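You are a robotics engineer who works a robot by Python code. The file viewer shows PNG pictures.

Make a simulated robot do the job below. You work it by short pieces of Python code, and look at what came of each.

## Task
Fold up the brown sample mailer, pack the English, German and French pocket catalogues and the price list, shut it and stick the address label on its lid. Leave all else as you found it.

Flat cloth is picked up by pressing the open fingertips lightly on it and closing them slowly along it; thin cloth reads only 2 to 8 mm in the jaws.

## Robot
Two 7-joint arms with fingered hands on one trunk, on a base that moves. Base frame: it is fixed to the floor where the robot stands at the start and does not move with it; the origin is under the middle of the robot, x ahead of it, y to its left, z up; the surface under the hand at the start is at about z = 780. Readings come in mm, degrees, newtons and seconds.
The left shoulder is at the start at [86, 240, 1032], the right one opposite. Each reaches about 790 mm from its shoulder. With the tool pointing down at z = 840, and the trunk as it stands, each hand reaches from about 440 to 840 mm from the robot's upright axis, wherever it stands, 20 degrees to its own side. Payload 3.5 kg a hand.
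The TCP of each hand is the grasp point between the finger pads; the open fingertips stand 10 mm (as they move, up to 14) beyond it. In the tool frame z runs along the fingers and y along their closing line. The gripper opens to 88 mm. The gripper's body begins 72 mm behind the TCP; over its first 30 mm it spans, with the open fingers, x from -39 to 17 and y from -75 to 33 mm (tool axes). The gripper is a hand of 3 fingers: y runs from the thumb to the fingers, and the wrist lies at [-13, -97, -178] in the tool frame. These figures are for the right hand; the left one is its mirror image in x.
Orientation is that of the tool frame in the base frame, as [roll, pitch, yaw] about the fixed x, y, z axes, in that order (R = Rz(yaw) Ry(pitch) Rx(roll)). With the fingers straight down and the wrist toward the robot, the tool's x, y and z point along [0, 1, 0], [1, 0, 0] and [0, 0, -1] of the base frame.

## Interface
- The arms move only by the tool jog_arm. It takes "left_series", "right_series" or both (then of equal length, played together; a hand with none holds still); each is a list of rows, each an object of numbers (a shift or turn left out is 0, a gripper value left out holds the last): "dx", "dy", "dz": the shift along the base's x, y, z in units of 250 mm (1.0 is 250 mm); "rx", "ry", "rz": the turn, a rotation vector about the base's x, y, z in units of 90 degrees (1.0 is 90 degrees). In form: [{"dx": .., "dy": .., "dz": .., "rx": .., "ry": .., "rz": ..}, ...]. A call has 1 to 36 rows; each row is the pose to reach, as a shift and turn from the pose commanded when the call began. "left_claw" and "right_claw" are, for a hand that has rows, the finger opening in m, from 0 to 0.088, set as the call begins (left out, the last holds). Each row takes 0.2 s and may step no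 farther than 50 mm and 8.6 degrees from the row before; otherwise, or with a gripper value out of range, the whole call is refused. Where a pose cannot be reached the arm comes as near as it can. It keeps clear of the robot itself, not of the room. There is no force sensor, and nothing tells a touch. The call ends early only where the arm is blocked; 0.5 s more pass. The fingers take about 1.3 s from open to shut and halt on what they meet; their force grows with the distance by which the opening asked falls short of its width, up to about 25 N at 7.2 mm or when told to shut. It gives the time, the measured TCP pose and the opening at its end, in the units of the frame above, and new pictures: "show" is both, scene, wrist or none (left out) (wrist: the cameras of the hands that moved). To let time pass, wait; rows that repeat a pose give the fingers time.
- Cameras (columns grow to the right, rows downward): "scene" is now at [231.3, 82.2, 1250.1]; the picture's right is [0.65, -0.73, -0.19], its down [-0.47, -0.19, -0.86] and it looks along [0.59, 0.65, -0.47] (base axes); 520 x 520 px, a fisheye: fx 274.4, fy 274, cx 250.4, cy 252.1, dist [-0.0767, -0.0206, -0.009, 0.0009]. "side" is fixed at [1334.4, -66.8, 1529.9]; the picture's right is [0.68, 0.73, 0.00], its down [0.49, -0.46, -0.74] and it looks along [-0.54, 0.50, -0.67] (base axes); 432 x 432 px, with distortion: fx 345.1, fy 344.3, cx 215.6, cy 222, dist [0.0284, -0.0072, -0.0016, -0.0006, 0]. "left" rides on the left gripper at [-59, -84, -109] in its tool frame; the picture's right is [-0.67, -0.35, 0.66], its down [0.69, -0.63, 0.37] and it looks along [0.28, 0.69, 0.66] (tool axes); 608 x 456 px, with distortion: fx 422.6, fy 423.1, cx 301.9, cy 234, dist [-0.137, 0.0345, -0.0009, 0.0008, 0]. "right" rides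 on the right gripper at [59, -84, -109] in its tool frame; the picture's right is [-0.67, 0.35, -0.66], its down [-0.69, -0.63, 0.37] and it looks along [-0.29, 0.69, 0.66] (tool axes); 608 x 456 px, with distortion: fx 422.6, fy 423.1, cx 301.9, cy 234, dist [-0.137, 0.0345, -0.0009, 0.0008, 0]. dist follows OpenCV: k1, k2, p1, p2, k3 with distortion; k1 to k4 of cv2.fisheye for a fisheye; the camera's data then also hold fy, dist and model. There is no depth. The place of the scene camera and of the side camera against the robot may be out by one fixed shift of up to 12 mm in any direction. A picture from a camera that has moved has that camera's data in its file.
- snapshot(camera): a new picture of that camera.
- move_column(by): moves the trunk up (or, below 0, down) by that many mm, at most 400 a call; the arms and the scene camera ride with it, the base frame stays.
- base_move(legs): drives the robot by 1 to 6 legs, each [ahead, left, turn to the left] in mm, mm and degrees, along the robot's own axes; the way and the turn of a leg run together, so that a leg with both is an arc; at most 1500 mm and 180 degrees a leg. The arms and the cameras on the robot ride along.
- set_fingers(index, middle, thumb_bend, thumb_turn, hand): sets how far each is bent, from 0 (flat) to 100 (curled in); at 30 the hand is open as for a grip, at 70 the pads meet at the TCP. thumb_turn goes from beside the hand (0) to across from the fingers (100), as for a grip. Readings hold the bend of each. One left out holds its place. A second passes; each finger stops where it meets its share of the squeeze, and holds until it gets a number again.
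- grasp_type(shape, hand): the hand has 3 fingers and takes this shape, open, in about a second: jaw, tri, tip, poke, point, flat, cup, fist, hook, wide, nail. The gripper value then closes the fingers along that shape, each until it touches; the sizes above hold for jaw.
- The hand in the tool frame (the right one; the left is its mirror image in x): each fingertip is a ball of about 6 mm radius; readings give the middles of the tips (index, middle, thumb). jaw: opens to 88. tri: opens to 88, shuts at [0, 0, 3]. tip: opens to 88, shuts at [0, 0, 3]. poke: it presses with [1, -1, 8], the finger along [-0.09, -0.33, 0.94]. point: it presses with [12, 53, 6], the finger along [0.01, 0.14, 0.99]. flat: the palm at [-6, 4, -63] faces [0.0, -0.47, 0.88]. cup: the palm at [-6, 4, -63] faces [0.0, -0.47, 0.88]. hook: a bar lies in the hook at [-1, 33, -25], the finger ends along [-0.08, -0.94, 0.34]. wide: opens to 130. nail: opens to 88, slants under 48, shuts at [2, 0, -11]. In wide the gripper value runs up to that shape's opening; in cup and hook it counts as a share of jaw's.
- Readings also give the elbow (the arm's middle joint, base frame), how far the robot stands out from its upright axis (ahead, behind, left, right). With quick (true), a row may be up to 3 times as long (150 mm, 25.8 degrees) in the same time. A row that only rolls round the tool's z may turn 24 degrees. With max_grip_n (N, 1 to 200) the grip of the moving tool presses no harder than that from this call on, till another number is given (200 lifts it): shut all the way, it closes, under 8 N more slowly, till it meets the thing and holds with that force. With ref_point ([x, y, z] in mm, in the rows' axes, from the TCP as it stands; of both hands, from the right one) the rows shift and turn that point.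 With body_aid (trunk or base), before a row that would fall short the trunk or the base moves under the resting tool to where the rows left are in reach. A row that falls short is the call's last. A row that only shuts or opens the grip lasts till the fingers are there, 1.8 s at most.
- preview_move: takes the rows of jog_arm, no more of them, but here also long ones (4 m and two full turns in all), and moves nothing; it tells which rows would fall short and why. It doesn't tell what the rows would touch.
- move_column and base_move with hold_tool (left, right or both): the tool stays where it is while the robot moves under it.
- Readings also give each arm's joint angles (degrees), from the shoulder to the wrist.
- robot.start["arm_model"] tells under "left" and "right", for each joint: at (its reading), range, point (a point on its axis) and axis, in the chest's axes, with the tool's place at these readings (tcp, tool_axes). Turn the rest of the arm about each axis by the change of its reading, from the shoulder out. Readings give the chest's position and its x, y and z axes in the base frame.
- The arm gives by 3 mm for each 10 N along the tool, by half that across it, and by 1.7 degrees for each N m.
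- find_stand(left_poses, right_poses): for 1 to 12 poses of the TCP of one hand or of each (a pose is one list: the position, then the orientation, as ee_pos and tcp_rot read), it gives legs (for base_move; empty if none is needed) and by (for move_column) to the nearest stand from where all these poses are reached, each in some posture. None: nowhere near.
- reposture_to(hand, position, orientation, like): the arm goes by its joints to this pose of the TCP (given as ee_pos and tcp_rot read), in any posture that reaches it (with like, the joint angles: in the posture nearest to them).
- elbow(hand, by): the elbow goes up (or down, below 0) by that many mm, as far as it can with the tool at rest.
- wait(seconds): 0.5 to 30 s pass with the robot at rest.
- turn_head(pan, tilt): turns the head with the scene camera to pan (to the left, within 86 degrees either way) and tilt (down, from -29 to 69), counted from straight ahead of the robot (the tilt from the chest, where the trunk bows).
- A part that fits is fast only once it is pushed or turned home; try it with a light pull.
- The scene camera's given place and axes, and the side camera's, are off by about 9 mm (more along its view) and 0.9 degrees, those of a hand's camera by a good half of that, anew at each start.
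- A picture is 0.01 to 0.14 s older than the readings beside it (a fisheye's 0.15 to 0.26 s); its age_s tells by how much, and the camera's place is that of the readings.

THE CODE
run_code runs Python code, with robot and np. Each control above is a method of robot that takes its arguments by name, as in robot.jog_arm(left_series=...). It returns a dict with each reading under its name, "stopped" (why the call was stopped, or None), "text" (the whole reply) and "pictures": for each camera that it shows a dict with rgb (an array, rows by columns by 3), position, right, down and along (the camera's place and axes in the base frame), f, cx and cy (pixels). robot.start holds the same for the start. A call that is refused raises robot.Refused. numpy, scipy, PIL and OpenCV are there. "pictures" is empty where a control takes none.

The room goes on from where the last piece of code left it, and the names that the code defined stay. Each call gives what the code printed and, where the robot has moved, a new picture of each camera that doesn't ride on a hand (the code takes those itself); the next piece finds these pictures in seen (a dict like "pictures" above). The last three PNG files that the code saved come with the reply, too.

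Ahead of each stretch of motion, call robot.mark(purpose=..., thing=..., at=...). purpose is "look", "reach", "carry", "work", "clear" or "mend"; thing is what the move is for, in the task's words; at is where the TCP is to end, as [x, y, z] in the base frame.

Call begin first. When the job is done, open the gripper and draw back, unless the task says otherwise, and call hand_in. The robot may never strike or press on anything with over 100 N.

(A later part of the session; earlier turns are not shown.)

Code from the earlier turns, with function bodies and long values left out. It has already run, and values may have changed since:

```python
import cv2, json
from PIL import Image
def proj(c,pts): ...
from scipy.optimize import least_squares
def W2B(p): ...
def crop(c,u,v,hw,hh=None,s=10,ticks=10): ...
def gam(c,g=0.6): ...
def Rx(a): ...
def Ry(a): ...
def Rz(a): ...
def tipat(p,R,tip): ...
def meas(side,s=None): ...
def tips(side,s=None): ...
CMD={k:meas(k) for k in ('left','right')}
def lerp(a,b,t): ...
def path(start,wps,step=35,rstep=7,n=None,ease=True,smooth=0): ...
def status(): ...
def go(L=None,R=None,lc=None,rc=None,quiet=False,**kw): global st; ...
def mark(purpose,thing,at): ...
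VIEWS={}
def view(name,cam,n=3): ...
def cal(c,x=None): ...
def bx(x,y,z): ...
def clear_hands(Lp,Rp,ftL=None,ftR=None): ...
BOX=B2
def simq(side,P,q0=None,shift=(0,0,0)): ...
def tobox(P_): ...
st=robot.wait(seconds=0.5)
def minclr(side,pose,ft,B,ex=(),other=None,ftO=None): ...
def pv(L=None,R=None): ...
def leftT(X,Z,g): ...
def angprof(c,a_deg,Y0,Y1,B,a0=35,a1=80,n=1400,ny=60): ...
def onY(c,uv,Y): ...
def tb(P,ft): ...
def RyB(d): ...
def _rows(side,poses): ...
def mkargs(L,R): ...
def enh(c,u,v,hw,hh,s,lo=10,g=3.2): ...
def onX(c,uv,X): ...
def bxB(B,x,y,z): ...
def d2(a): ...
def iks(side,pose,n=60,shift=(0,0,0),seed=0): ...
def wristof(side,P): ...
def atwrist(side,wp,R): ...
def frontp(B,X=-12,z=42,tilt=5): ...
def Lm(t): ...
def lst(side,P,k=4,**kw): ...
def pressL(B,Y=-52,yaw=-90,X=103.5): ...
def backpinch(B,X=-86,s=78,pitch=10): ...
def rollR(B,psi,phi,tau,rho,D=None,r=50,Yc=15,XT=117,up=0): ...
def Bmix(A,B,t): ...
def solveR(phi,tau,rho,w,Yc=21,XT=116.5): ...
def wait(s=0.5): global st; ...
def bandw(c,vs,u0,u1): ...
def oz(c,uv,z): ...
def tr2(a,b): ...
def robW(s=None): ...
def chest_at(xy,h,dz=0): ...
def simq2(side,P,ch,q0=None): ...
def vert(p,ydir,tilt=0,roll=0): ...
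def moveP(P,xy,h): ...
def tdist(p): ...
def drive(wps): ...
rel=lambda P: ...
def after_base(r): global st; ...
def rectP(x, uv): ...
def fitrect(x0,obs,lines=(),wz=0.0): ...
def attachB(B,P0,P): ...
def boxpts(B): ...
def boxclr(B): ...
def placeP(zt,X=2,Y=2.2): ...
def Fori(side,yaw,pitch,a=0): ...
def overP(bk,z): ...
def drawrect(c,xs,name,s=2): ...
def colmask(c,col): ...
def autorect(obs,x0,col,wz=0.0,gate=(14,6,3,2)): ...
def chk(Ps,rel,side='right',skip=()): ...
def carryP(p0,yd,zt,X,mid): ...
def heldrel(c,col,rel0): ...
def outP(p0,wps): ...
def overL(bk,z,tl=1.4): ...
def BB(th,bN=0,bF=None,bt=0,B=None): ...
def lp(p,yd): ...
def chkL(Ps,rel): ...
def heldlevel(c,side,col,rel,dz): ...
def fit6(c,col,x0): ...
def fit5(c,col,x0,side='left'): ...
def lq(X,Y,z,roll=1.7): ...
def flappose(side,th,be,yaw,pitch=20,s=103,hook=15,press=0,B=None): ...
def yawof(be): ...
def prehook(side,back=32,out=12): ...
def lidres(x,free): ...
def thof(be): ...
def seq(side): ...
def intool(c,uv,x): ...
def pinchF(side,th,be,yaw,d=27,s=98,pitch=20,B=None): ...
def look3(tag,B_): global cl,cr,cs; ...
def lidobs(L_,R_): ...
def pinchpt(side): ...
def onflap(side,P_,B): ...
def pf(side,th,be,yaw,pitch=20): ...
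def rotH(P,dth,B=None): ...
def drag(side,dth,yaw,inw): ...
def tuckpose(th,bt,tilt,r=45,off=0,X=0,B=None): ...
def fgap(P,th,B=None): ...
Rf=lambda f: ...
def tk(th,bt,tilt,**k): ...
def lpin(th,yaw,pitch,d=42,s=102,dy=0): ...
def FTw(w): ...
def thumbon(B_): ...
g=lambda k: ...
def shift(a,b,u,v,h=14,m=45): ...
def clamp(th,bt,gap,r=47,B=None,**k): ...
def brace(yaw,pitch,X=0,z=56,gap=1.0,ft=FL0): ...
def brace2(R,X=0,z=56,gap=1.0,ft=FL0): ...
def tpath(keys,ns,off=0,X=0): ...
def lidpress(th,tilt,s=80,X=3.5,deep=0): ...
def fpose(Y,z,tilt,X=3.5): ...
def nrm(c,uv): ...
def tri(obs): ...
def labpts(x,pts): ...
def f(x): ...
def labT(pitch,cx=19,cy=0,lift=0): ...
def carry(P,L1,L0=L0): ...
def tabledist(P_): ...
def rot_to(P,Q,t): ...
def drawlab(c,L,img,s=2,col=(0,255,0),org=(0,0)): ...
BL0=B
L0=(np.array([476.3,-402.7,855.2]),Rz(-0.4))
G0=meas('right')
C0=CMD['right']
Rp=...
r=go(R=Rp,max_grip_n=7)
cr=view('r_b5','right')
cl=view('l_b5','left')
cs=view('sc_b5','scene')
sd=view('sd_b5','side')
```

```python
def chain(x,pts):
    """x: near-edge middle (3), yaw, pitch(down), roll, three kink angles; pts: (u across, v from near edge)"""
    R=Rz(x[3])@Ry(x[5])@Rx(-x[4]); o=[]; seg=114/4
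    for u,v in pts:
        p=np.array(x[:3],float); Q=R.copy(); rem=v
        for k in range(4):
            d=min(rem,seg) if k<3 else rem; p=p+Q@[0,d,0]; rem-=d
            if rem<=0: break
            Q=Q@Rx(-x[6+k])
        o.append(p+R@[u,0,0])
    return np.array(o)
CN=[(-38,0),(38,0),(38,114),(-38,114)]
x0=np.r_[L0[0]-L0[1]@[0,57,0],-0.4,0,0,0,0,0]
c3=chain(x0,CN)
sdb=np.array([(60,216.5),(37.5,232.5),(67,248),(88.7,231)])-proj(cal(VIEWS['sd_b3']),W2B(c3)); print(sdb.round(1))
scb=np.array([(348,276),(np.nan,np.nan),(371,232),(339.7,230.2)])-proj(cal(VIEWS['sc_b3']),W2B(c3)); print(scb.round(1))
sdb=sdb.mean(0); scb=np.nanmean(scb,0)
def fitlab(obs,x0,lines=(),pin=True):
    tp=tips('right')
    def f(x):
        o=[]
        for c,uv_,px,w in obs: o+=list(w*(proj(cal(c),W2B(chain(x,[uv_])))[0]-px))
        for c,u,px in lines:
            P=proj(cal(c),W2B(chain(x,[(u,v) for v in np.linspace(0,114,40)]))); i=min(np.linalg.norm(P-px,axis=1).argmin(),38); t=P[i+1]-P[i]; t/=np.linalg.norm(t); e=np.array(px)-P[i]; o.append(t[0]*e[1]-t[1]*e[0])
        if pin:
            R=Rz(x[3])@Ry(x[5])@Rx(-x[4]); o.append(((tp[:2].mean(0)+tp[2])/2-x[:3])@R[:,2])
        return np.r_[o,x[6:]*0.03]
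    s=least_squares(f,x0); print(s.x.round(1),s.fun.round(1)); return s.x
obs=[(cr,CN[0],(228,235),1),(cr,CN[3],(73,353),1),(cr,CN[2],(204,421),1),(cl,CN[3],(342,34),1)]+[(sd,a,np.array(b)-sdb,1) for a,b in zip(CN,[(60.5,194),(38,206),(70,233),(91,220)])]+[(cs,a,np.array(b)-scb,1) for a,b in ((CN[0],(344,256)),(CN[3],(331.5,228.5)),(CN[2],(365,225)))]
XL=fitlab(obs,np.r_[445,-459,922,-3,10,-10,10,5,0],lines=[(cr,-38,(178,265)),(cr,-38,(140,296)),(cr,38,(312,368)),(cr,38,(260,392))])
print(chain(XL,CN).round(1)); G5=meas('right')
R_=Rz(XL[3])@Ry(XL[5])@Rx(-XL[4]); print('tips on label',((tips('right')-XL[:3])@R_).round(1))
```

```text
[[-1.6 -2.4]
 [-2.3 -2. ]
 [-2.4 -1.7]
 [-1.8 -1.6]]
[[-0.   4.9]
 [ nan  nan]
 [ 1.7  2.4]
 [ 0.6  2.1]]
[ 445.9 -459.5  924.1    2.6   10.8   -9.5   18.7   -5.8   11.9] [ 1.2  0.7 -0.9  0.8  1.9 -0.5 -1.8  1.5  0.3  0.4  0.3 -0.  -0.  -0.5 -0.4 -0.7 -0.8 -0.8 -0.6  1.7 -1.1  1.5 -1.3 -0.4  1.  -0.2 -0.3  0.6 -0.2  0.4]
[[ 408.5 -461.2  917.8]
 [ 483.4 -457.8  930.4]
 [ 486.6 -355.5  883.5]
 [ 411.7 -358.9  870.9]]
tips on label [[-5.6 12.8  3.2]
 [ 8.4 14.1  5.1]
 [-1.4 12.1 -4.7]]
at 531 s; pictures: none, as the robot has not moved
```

```python
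BOX.update(BL0); BOX.update(x=288.6,y=-404,back=88.5,lid=92.8,tuck=86)
def labpose(x): return (np.array(x[:3]),Rz(x[3])@Ry(x[5])@Rx(-x[4]))
def target(XL,far,pitch=None):
    x=XL.copy(); x[3]=BOX['a']; x[5]=0
    if pitch is not None: x[4]=pitch
    x[:3]+=far-chain(x,[(0,114)])[0]; return x
XT=target(XL,bx(19,58.5,69.7+9)); print(XT.round(1),tobox(chain(XT,CN)).round(1))
offR=np.array([-1.2,-1.7,-0.1])
PT=carry(G5,labpose(XT),labpose(XL)); PTc=(PT[0]-offR,PT[1])
Rp=path(CMD['right'],[(np.r_[(CMD['right'][0][:2]*0.35+PTc[0][:2]*0.65),CMD['right'][0][2]-5],rot_to(CMD['right'],PTc,0.75)),PTc+(18,)],step=24,smooth=0.8)
o=simq('right',Rp)
for P,q in zip(Rp,o):
    Pm=(P[0]+offR,P[1]); D=Pm[1]@G5[1].T; cn=Pm[0]+(chain(XL,CN)-G5[0])@D.T
    print(P[0].round(),minclr('right',Pm,st['right_fingertips'],BOX),clear_hands([meas('left')],[Pm]),q[0].round(),tobox(cn[2:]).round().tolist())
print(pv(R=Rp))
```

```text
[ 300.6 -449.9  908.6   -8.9   10.8    0.    18.7   -5.8   11.9] [[-19.  -43.5 126.2]
 [ 57.  -43.5 126.2]
 [ 57.   58.5  78.7]
 [-19.   58.5  78.7]]
[ 434. -446.  925.] (53.9, 'bar:t_tip') [178.] [  52.   50.  -85.  121.  -28. -118.  145.] [[178.0, 77.0, 100.0], [104.0, 64.0, 89.0]]
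[ 411. -445.  924.] (47.2, 'outF:thenar') [156.] [  51.   44.  -83.  119.  -27. -121.  143.] [[157.0, 74.0, 98.0], [83.0, 63.0, 88.0]]
[ 388. -443.  922.] (45.4, 'front:thenar') [134.] [  50.   38.  -81.  115.  -26. -124.  142.] [[136.0, 71.0, 95.0], [61.0, 62.0, 88.0]]
[ 365. -442.  921.] (45.2, 'front:thenar') [113.] [  50.   31.  -79.  111.  -26. -126.  141.] [[116.0, 67.0, 92.0], [40.0, 62.0, 88.0]]
[ 345. -440.  919.] (44.0, 'front:thenar') [95.] [  49.   26.  -78.  107.  -26. -128.  141.] [[97.0, 64.0, 89.0], [22.0, 61.0, 86.0]]
[ 328. -439.  915.] (41.8, 'front:thenar') [80.] [  49.   22.  -77.  104.  -26. -128.  142.] [[81.0, 62.0, 85.0], [5.0, 60.0, 83.0]]
[ 311. -438.  912.] (39.2, 'front:t1') [66.] [  49.   17.  -76.  100.  -26. -129.  142.] [[65.0, 60.0, 81.0], [-11.0, 59.0, 80.0]]
[ 302. -438.  910.] (37.7, 'front:t1') [60.] [  49.   15.  -76.   97.  -26. -130.  143.] [[57.0, 58.0, 79.0], [-19.0, 58.0, 79.0]]
every row is in reach
at 531 s; pictures: scene, side
```

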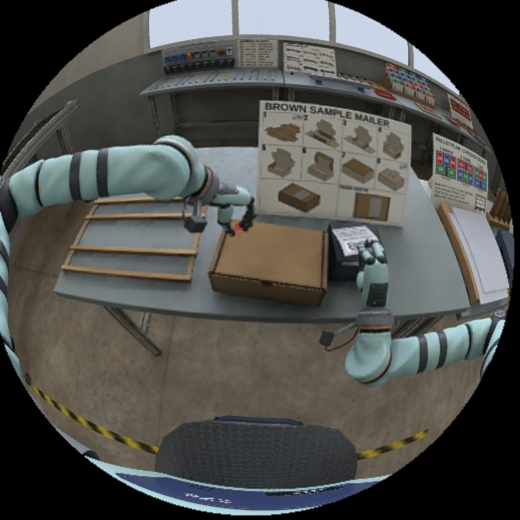

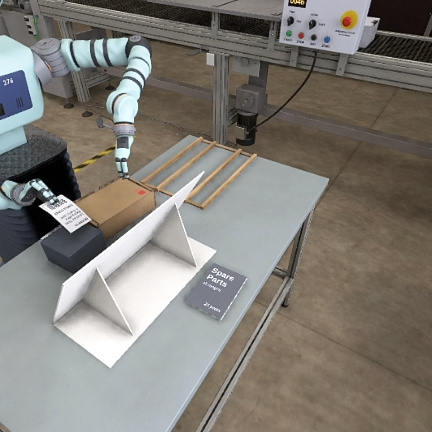

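```python
mark('carry','address label',bx(19,-43,96))
r=go(R=Rp); print(r['stopped'])
def drawch(c,x,img,s=2,col=(0,255,0),org=(0,0)):
    pts=[(-38,v) for v in np.linspace(0,114,13)]+[(u,114) for u in np.linspace(-38,38,5)]+[(38,v) for v in np.linspace(114,0,13)]+[(u,0) for u in np.linspace(38,-38,5)]
    uv=(proj(cal(c),W2B(chain(x,pts)))-org)*s
    for a,b in zip(uv,np.roll(uv,-1,0)):
        if max(np.abs(a).max(),np.abs(b).max())<5000: cv2.line(img,tuple((a*4).astype(int)),tuple((b*4).astype(int)),col,1,cv2.LINE_AA,2)
    return img
def looklab(tag,x):
    global cl,cr,cs,sd
    cr=view('r_'+tag,'right'); Image.fromarray(drawch(cr,x,crop(gam(cr,0.7),304,228,304,228,2,50))).save('Sb.png')
    cl=view('l_'+tag,'left'); Image.fromarray(drawch(cl,x,crop(gam(cl,0.8),304,228,304,228,2,50))).save('Sa.png')
    cs=view('sc_'+tag,'scene'); sd=view('sd_'+tag,'side'); Image.fromarray(np.hstack([crop(gam(cs,0.8),270,255,65,50,5,10),crop(sd,110,195,55,50,5,10)])).save('h.png')
looklab('b6',XT)
```

```text
>> right joints allow a turn about the tool's z of: [40.0, -170.0]
left tcp [ 223.3 -394.8  905. ] off [ 0.7 -1.6  0.6] ang 0.6 w 15.1 q [ 95.  58. -88. 105.  91. -45.  35.] elbow [-110. -572. 1159.]
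    tips [[236.4, -391.3, 901.6], [228.8, -380.2, 901.8], [213.0, -402.3, 902.8]] tool [[-4.8, 12.6, 3.5], [8.6, 13.1, 3.3], [0.1, -12.8, 2.1]] [64.0, 64.0, 63.0, 100.0]
right tcp [ 299.8 -438.1  909.1] off [-2.6 -0.5 -0.9] ang 0.2 w 0.1 q [  49.   15.  -76.   98.  -27. -130.  142.] elbow [ 538. -675.  881.]
    tips [[295.5, -433.5, 910.3], [309.2, -436.7, 909.5], [298.9, -437.3, 901.7]] tool [[5.5, 1.1, 3.2], [-8.5, 2.7, 3.2], [-0.2, -7.1, 2.3]] [71.0, 71.0, 69.0, 100.0]
None
at 533 s; pictures: scene, side, Sb.png, Sa.png, h.png
```

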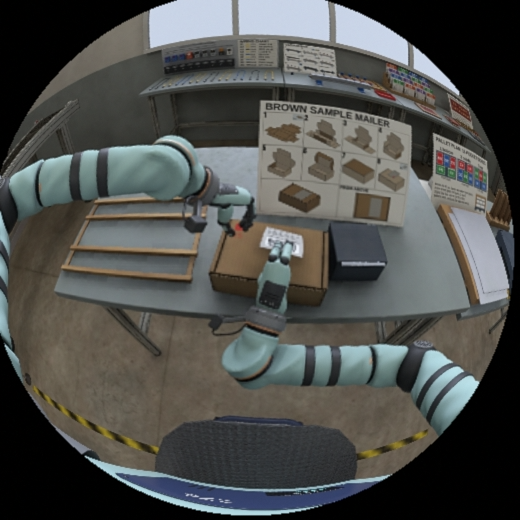

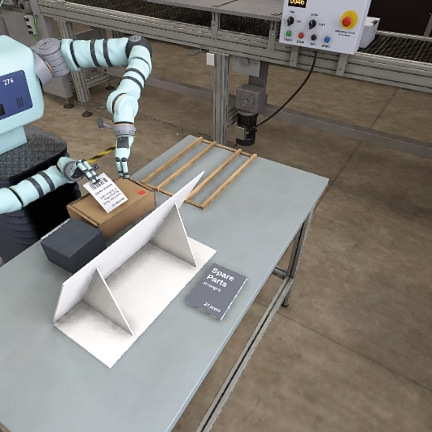

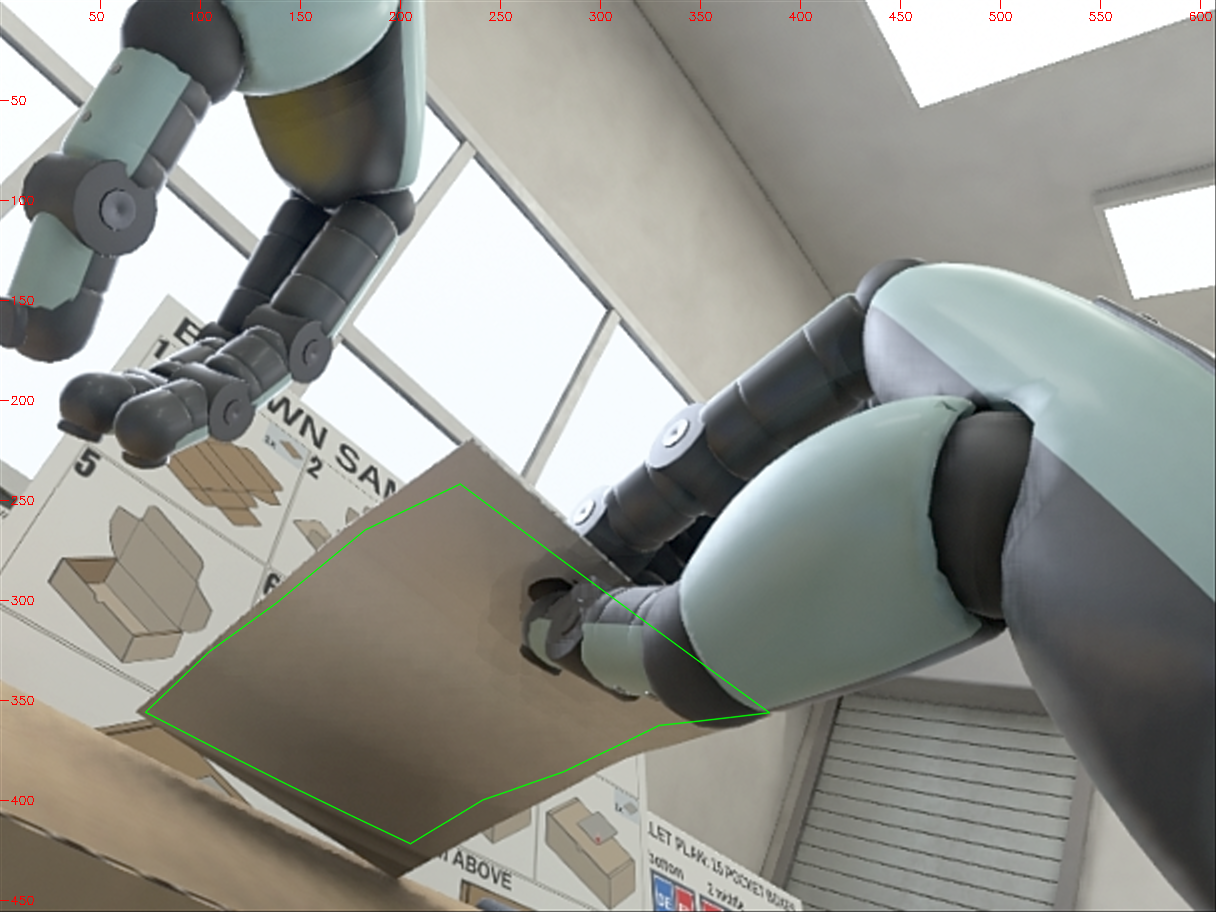

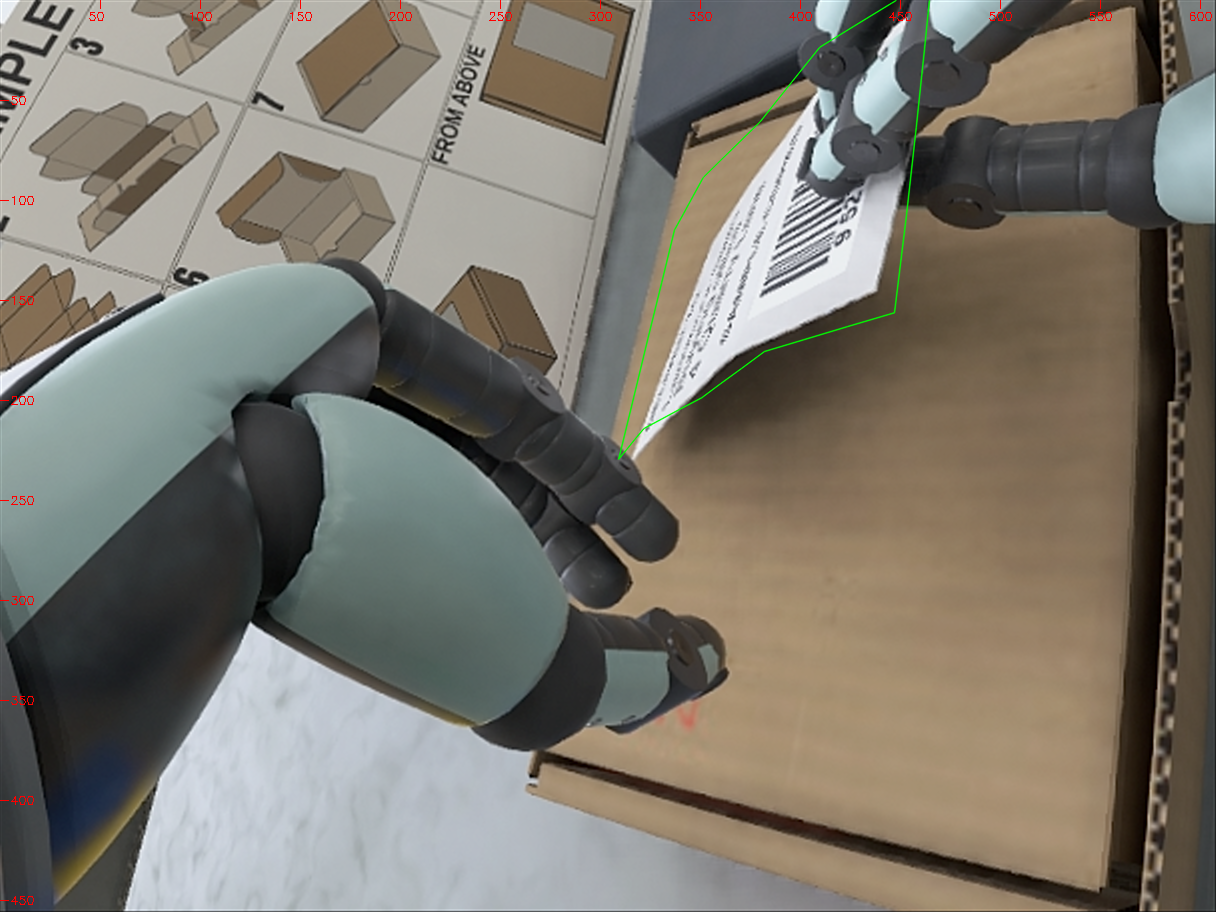

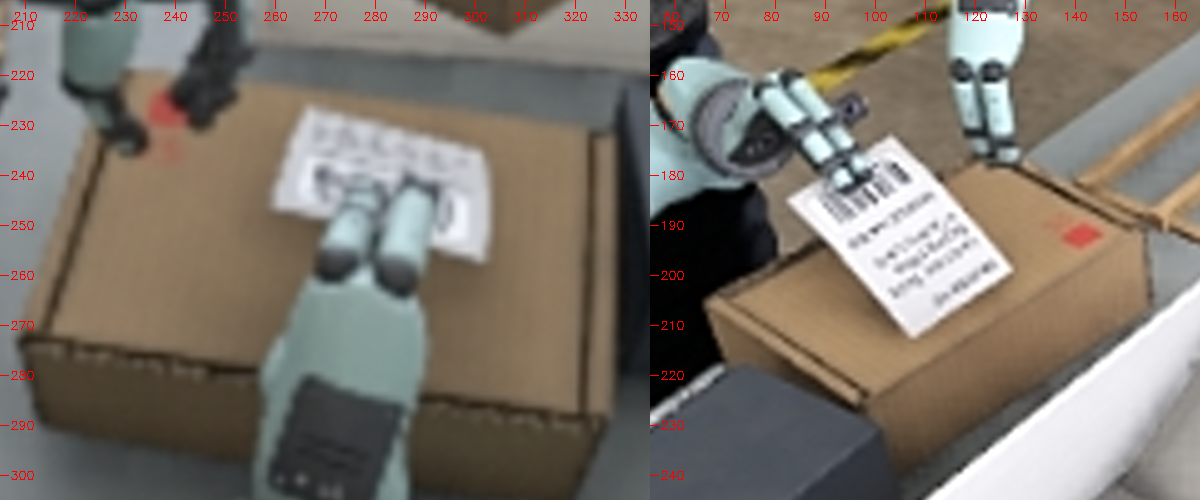

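```python
obs=[(cr,CN[0],(236,219),1),(cr,CN[3],(68,355),1),(cr,CN[2],(198,439),1),(cl,CN[0],(438.5,145.5),1)]+[(sd,a,np.array(b)-sdb,0.7) for a,b in zip(CN,[(103.5,172),(82.5,185),(107.5,212.5),(128,199)])]+[(cs,a,np.array(b)-[-1,2.7],0.5) for a,b in zip(CN,[(259.5,247),(302.5,257.5),(302,235),(266,226)])]
XL=fitlab(obs,XT,lines=[(cl,-38,(317,228)),(cl,-38,(350,193)),(cl,-38,(385,168)),(cl,38,(357,122)),(cl,38,(380,85)),(cr,-38,(165,273)),(cr,38,(320,376))])
print(tobox(chain(XL,CN)).round(1)); G6=meas('right')
R_=labpose(XL)[1]; print('tips on label',((tips('right')-XL[:3])@R_).round(1))
Image.fromarray(drawch(cl,XL,crop(gam(cl,0.8),380,130,120,120,4,20),4,org=(260,10))).save('Sa.png')
Image.fromarray(drawch(cr,XL,crop(gam(cr,0.6),200,335,190,120,3,20),3,org=(10,215))).save('Sb.png')
```

```text
[ 298.9 -451.7  911.4  -11.7   16.3    6.6   14.1    4.5    0.7] [ 2.3  1.   0.2 -0.4  0.2  0.7 -1.1  2.1 -1.2 -0.2 -0.9 -0.2 -0.7 -0.5 -1.2 -0.9 -0.4 -0.3 -0.8 -0.2 -1.   0.5 -0.3  0.5  0.8  0.2 -0.  -1.  -0.3 -1.3  1.
 -1.1  0.4  0.1  0. ]
[[-20.1 -43.7 133.3]
 [ 55.3 -47.4 124.6]
 [ 53.8  51.2  69.6]
 [-21.6  55.   78.4]]
tips on label [[-6.9 17.   3. ]
 [ 7.1 16.5  3.7]
 [-1.8 16.3 -5.6]]
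at 533 s; pictures: Sa.png, Sb.png
```

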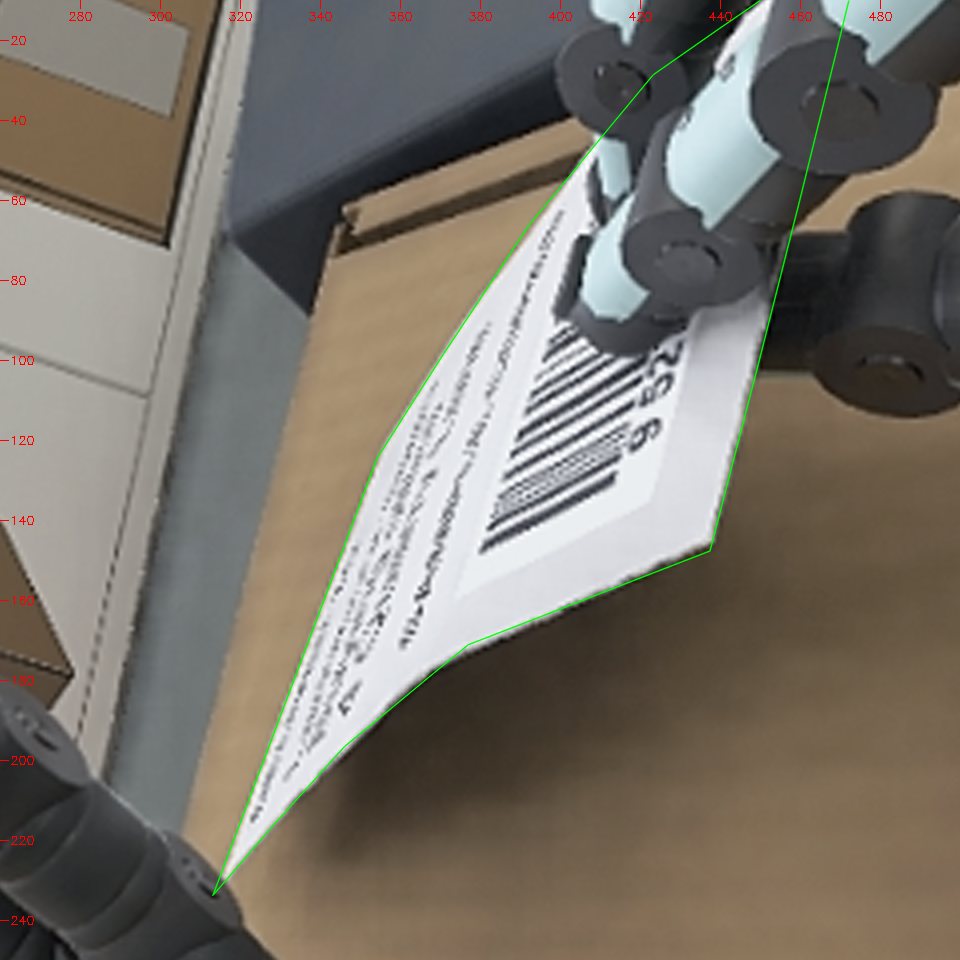

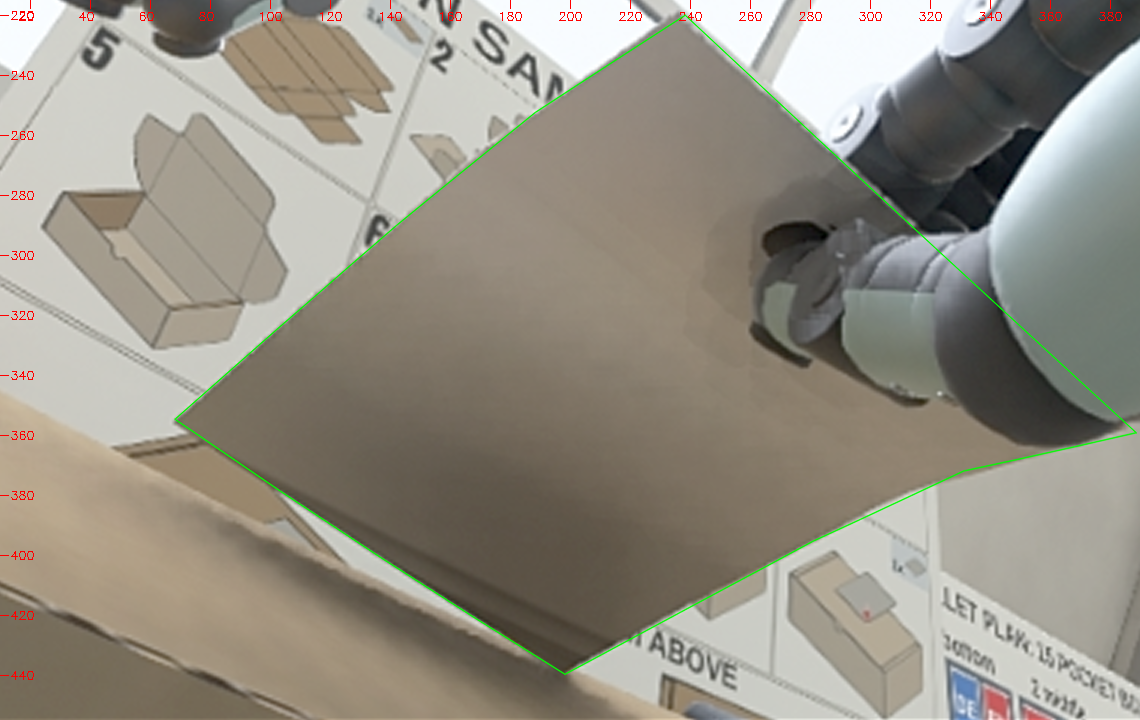

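```python
offR=meas('right')[0]-CMD['right'][0]; print(offR)
XT=target(XL,bx(19,58.5,71.5)); P1=carry(G6,labpose(XT),labpose(XL))
pin=lambda P: P[0]+P[1]@((np.array(st['right_fingertips'])[:2].mean(0)+st['right_fingertips'][2])/2)
print(tobox(pin(G6)).round(1),tobox(pin(P1)).round(1))
q1=tobox(pin(P1)); pt=(np.array(st['right_fingertips'])[:2].mean(0)+st['right_fingertips'][2])/2
def lay(h,dp=0):
    Y=np.interp(h,[24,27,35,45,q1[2]-69.7],[-34.6,-33.8,-31.5,-28,q1[1]]); R=Rz(BOX['a'])@Rx(-dp)@Rz(-BOX['a'])@P1[1]
    return tipat(bx(q1[0],Y,69.7+h),R,pt)
off_=np.array([-1.6,-1.0,-0.3])
Pm=[lerp(G6,P1,0.5),P1,lay(47,0.5),lay(39,1.5),lay(31,2.5),lay(26,3)]
Rp=[(P[0]-off_,P[1]) for P in Pm]
for P in Pm: print(tobox(pin(P)).round(1),minclr('right',P,st['right_fingertips'],BOX),minclr('right',P,FTw(12),BOX))
print(pv(R=Rp))
mark('carry','address label',Pm[-1][0])
r=go(R=Rp); print(r['stopped'])
XF=np.r_[bx(19,-55.5,69.9),BOX['a'],0,0,0,0,0]
looklab('b7',XF)
```

```text
[-2.6 -0.5 -0.9]
[ 16.9 -30.  123.4] [ 18.2 -24.4 121.2]
[ 17.5 -27.2 122.3] (34.7, 'front:thenar') (33.3, 'front:t1')
[ 18.2 -24.4 121.2] (32.0, 'front:thenar') (31.5, 'front:t1')
[ 18.2 -26.9 116.7] (29.6, 'front:t1') (27.8, 'front:t1')
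[ 18.2 -30.1 108.7] (23.3, 'front:t1') (21.3, 'front:t2')
[ 18.2 -32.6 100.7] (16.7, 'front:t2') (13.8, 'front:t2')
[ 18.2 -34.1  95.7] (12.0, 'front:t2') (9.2, 'front:t2')
every row is in reach
  >> right joints allow a turn about the tool's z of: [50.0, -160.0]
left tcp [ 223.3 -394.8  904.9] off [ 0.7 -1.6  0.5] ang 0.6 w 15.1 q [ 95.  58. -88. 105.  91. -45.  35.] elbow [-110. -572. 1159.]
    tips [[236.3, -391.3, 901.5], [228.8, -380.2, 901.6], [212.9, -402.3, 902.7]] tool [[-4.8, 12.6, 3.5], [8.6, 13.1, 3.3], [0.1, -12.8, 2.1]] [64.0, 64.0, 63.0, 100.0]
right tcp [ 300.2 -441.3  882.1] off [-1.6 -0.2  0.4] ang 0.4 w 0.1 q [  49.   18.  -80.   98.  -25. -127.  139.] elbow [ 552. -671.  886.]
    tips [[295.5, -436.9, 882.5], [309.4, -439.4, 883.4], [300.0, -441.1, 874.6]] tool [[5.5, 1.1, 3.2], [-8.5, 2.7, 3.2], [-0.2, -7.1, 2.3]] [71.0, 71.0, 69.0, 100.0]
None
at 534 s; pictures: scene, side, Sb.png, Sa.png, h.png
```

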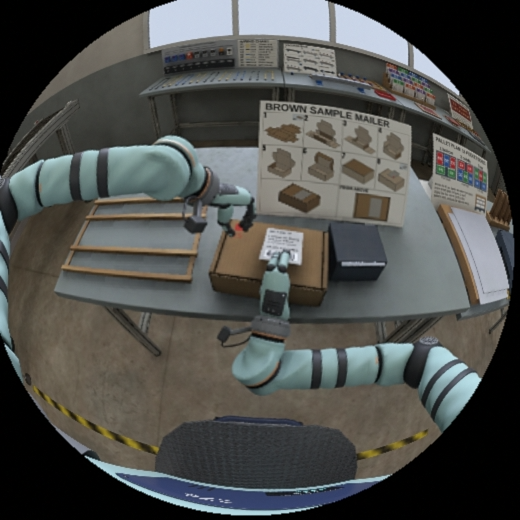

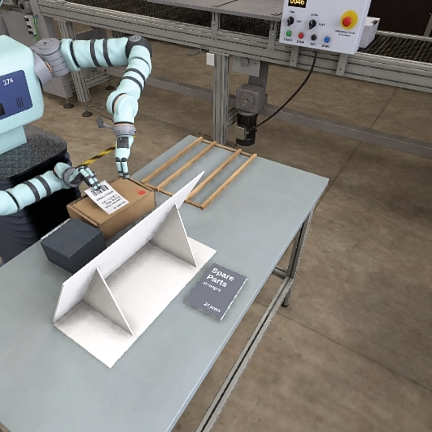

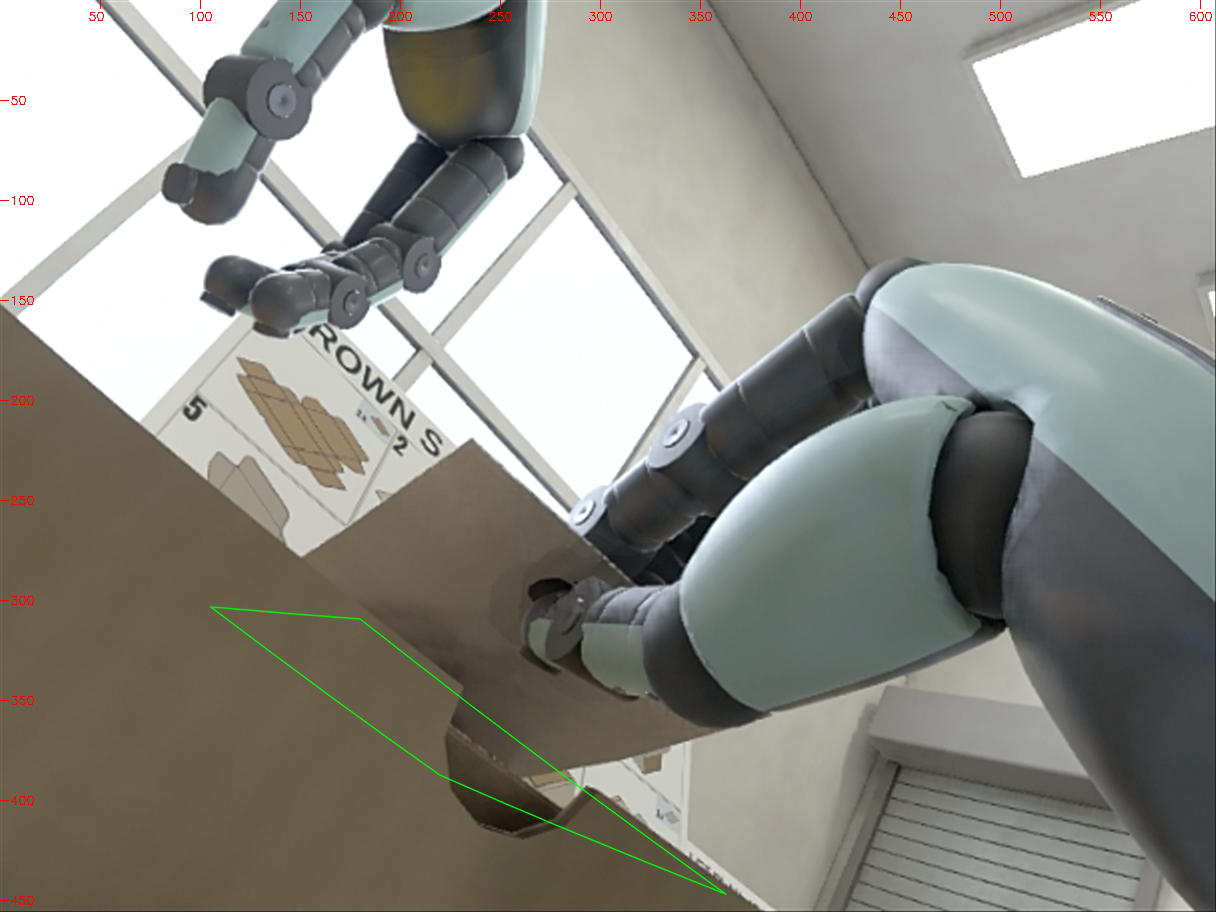

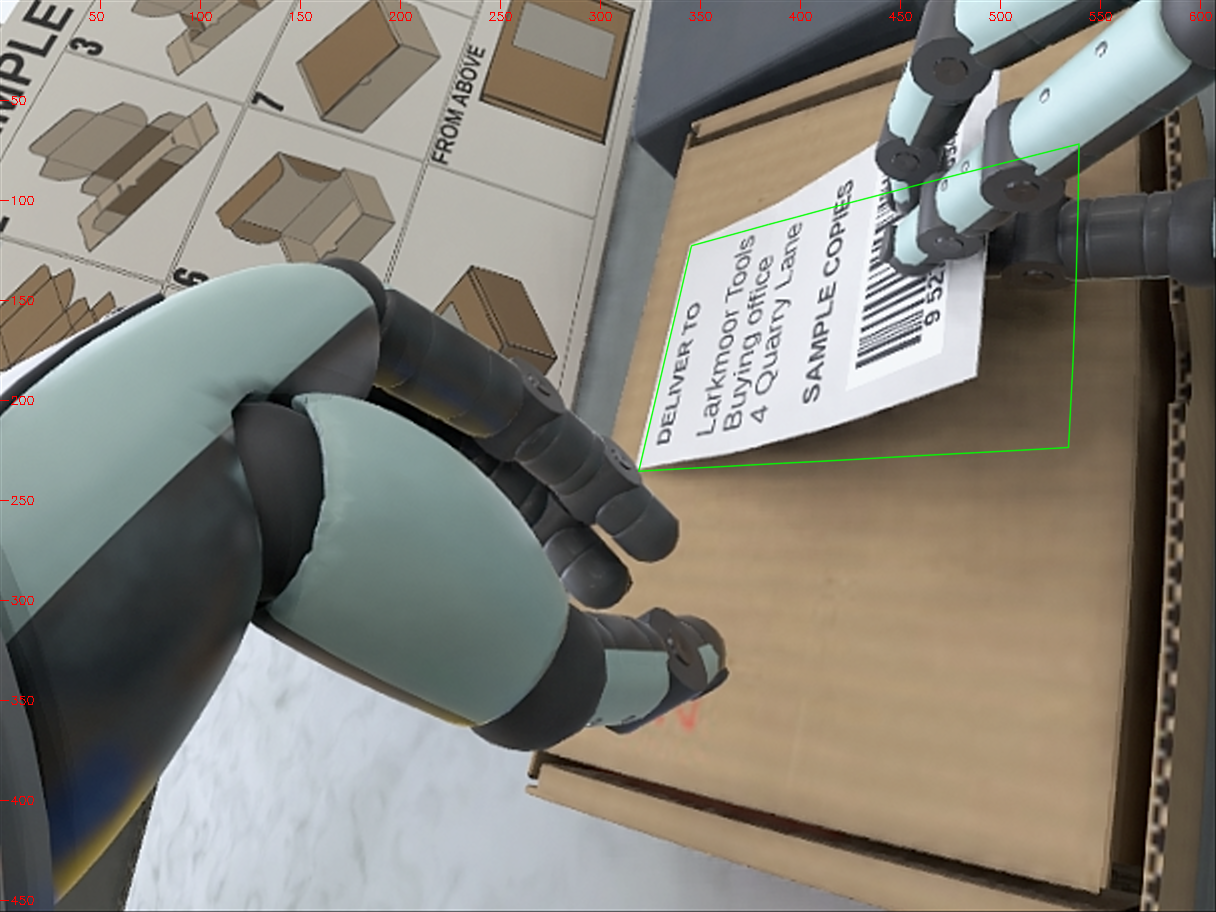

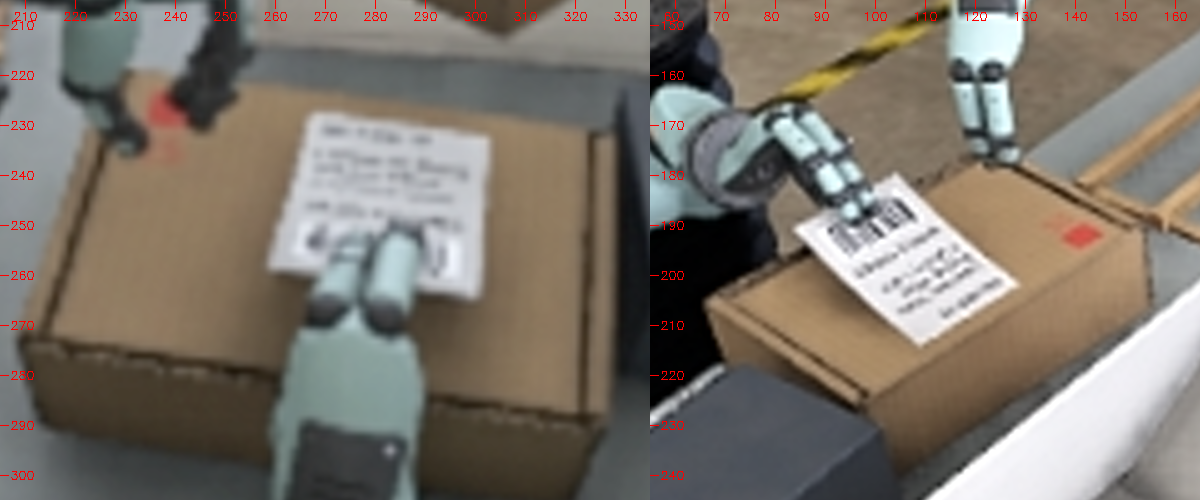

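```python
FTL=np.array(st['left_fingertips'],float); offL=meas('left')[0]-CMD['left'][0]
RLp=vert([0,0,0],45+BOX['a'],3.5)[1]
def lp(X,Y,z):
    """z: height of the fingertip balls' middles"""
    P=tipat(bx(X,Y,z),RLp,[0,0,2.8]); return (P[0]-offL,P[1])
Lp=path(CMD['left'],[lp(-15,32,104),lp(16,36,88)],step=22,smooth=0.6)+[lp(17,36,80),lp(17,36,75.5),lp(17,36,72.5),lp(17,36,72.5)]
o=simq('left',Lp)
for P,q in zip(Lp,o):
    Pm=(P[0]+offL,P[1]); print(tobox(Pm[0]+FTL@Pm[1].T).round().tolist(),minclr('left',Pm,FTL,BOX),clear_hands([Pm],[meas('right')]),q[0].round(),np.round(q[1],1))
print(pv(L=Lp))
```

```text
[[-46.0, 10.0, 117.0], [-55.0, 19.0, 117.0], [-67.0, -5.0, 118.0]] (42.1, 'lid:m_tip') [61.] [ 95.  56. -88. 102.  90. -45.  35.] 0.0
[[-30.0, 20.0, 112.0], [-39.0, 30.0, 112.0], [-51.0, 5.0, 113.0]] (37.2, 'lid:m_tip') [55.] [ 94.  53. -88. 100.  89. -44.  35.] 0.0
[[-14.0, 30.0, 107.0], [-23.0, 40.0, 108.0], [-35.0, 16.0, 108.0]] (32.3, 'lid:i_tip') [55.] [ 94.  50. -87.  97.  87. -43.  36.] 0.0
[[3.0, 38.0, 101.0], [-7.0, 47.0, 101.0], [-19.0, 23.0, 101.0]] (25.6, 'lid:t_tip') [48.] [ 94.  46. -87.  94.  85. -42.  36.] 0.0
[[20.0, 40.0, 93.0], [11.0, 50.0, 93.0], [-2.0, 26.0, 92.0]] (17.0, 'lid:t_tip') [41.] [ 93.  43. -87.  91.  83. -42.  38.] 0.0
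[[28.0, 42.0, 88.0], [19.0, 51.0, 88.0], [7.0, 27.0, 88.0]] (12.5, 'lid:t_tip') [38.] [ 93.  41. -88.  90.  83. -42.  39.] 0.0
[[29.0, 42.0, 80.0], [20.0, 51.0, 80.0], [8.0, 27.0, 80.0]] (4.5, 'lid:t_tip') [30.] [ 92.  41. -88.  90.  81. -41.  39.] 0.0
[[29.0, 42.0, 76.0], [20.0, 51.0, 76.0], [8.0, 27.0, 75.0]] (-0.0, 'lid:t_tip') [26.] [ 92.  40. -88.  89.  81. -41.  39.] 0.0
[[29.0, 42.0, 73.0], [20.0, 51.0, 73.0], [8.0, 27.0, 72.0]] (-3.0, 'lid:t_tip') [23.] [ 92.  40. -88.  89.  80. -41.  39.] 0.0
[[29.0, 42.0, 73.0], [20.0, 51.0, 73.0], [8.0, 27.0, 72.0]] (-3.0, 'lid:t_tip') [23.] [ 92.  40. -88.  89.  80. -41.  39.] 0.0
every row is in reach
at 534 s; pictures: scene, side
```

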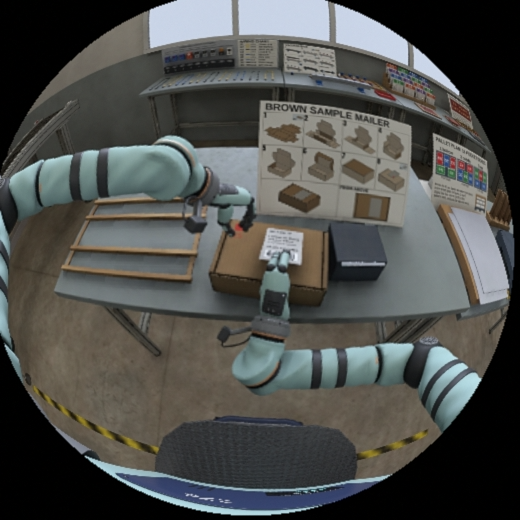

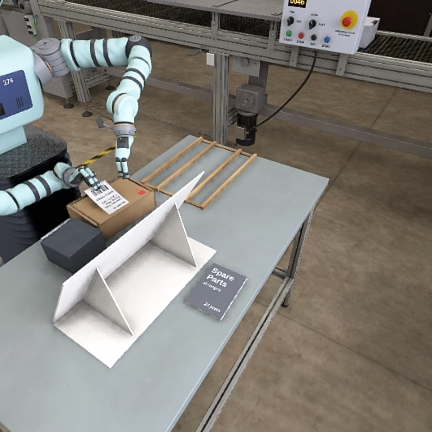

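```python
mark('work','address label (press its far end on the lid)',Lp[-1][0])
r=go(L=Lp); print(r['stopped']); print(tobox(tips('left')).round(1))
looklab('b8',XF)
```

```text
>> left joints allow a turn about the tool's z of: [0.0, -130.0]
left tcp [ 311.4 -370.7  862. ] off [ 1.3 -1.2  4.8] ang 0.5 w 15.5 q [ 92.  40. -87.  90.  81. -42.  39.] elbow [ -33. -541. 1114.]
    tips [[324.6, -367.2, 859.3], [317.2, -356.0, 859.5], [301.1, -378.0, 859.1]] tool [[-4.8, 12.6, 3.5], [8.6, 13.1, 3.3], [0.1, -12.8, 2.1]] [64.0, 64.0, 63.0, 100.0]
right tcp [ 300.4 -441.5  882.6] off [-1.4 -0.4  0.9] ang 0.5 w 0.1 q [  49.   18.  -80.   98.  -25. -127.  139.] elbow [ 552. -671.  886.]
    tips [[295.8, -437.1, 883.0], [309.6, -439.6, 883.9], [300.3, -441.3, 875.1]] tool [[5.5, 1.1, 3.2], [-8.5, 2.7, 3.2], [-0.2, -7.1, 2.3]] [71.0, 71.0, 69.0, 100.0]
None
[[29.9 41.9 76.9]
 [20.8 51.8 77.1]
 [ 8.3 27.6 76.7]]
at 536 s; pictures: scene, side, Sb.png, Sa.png, h.png
```

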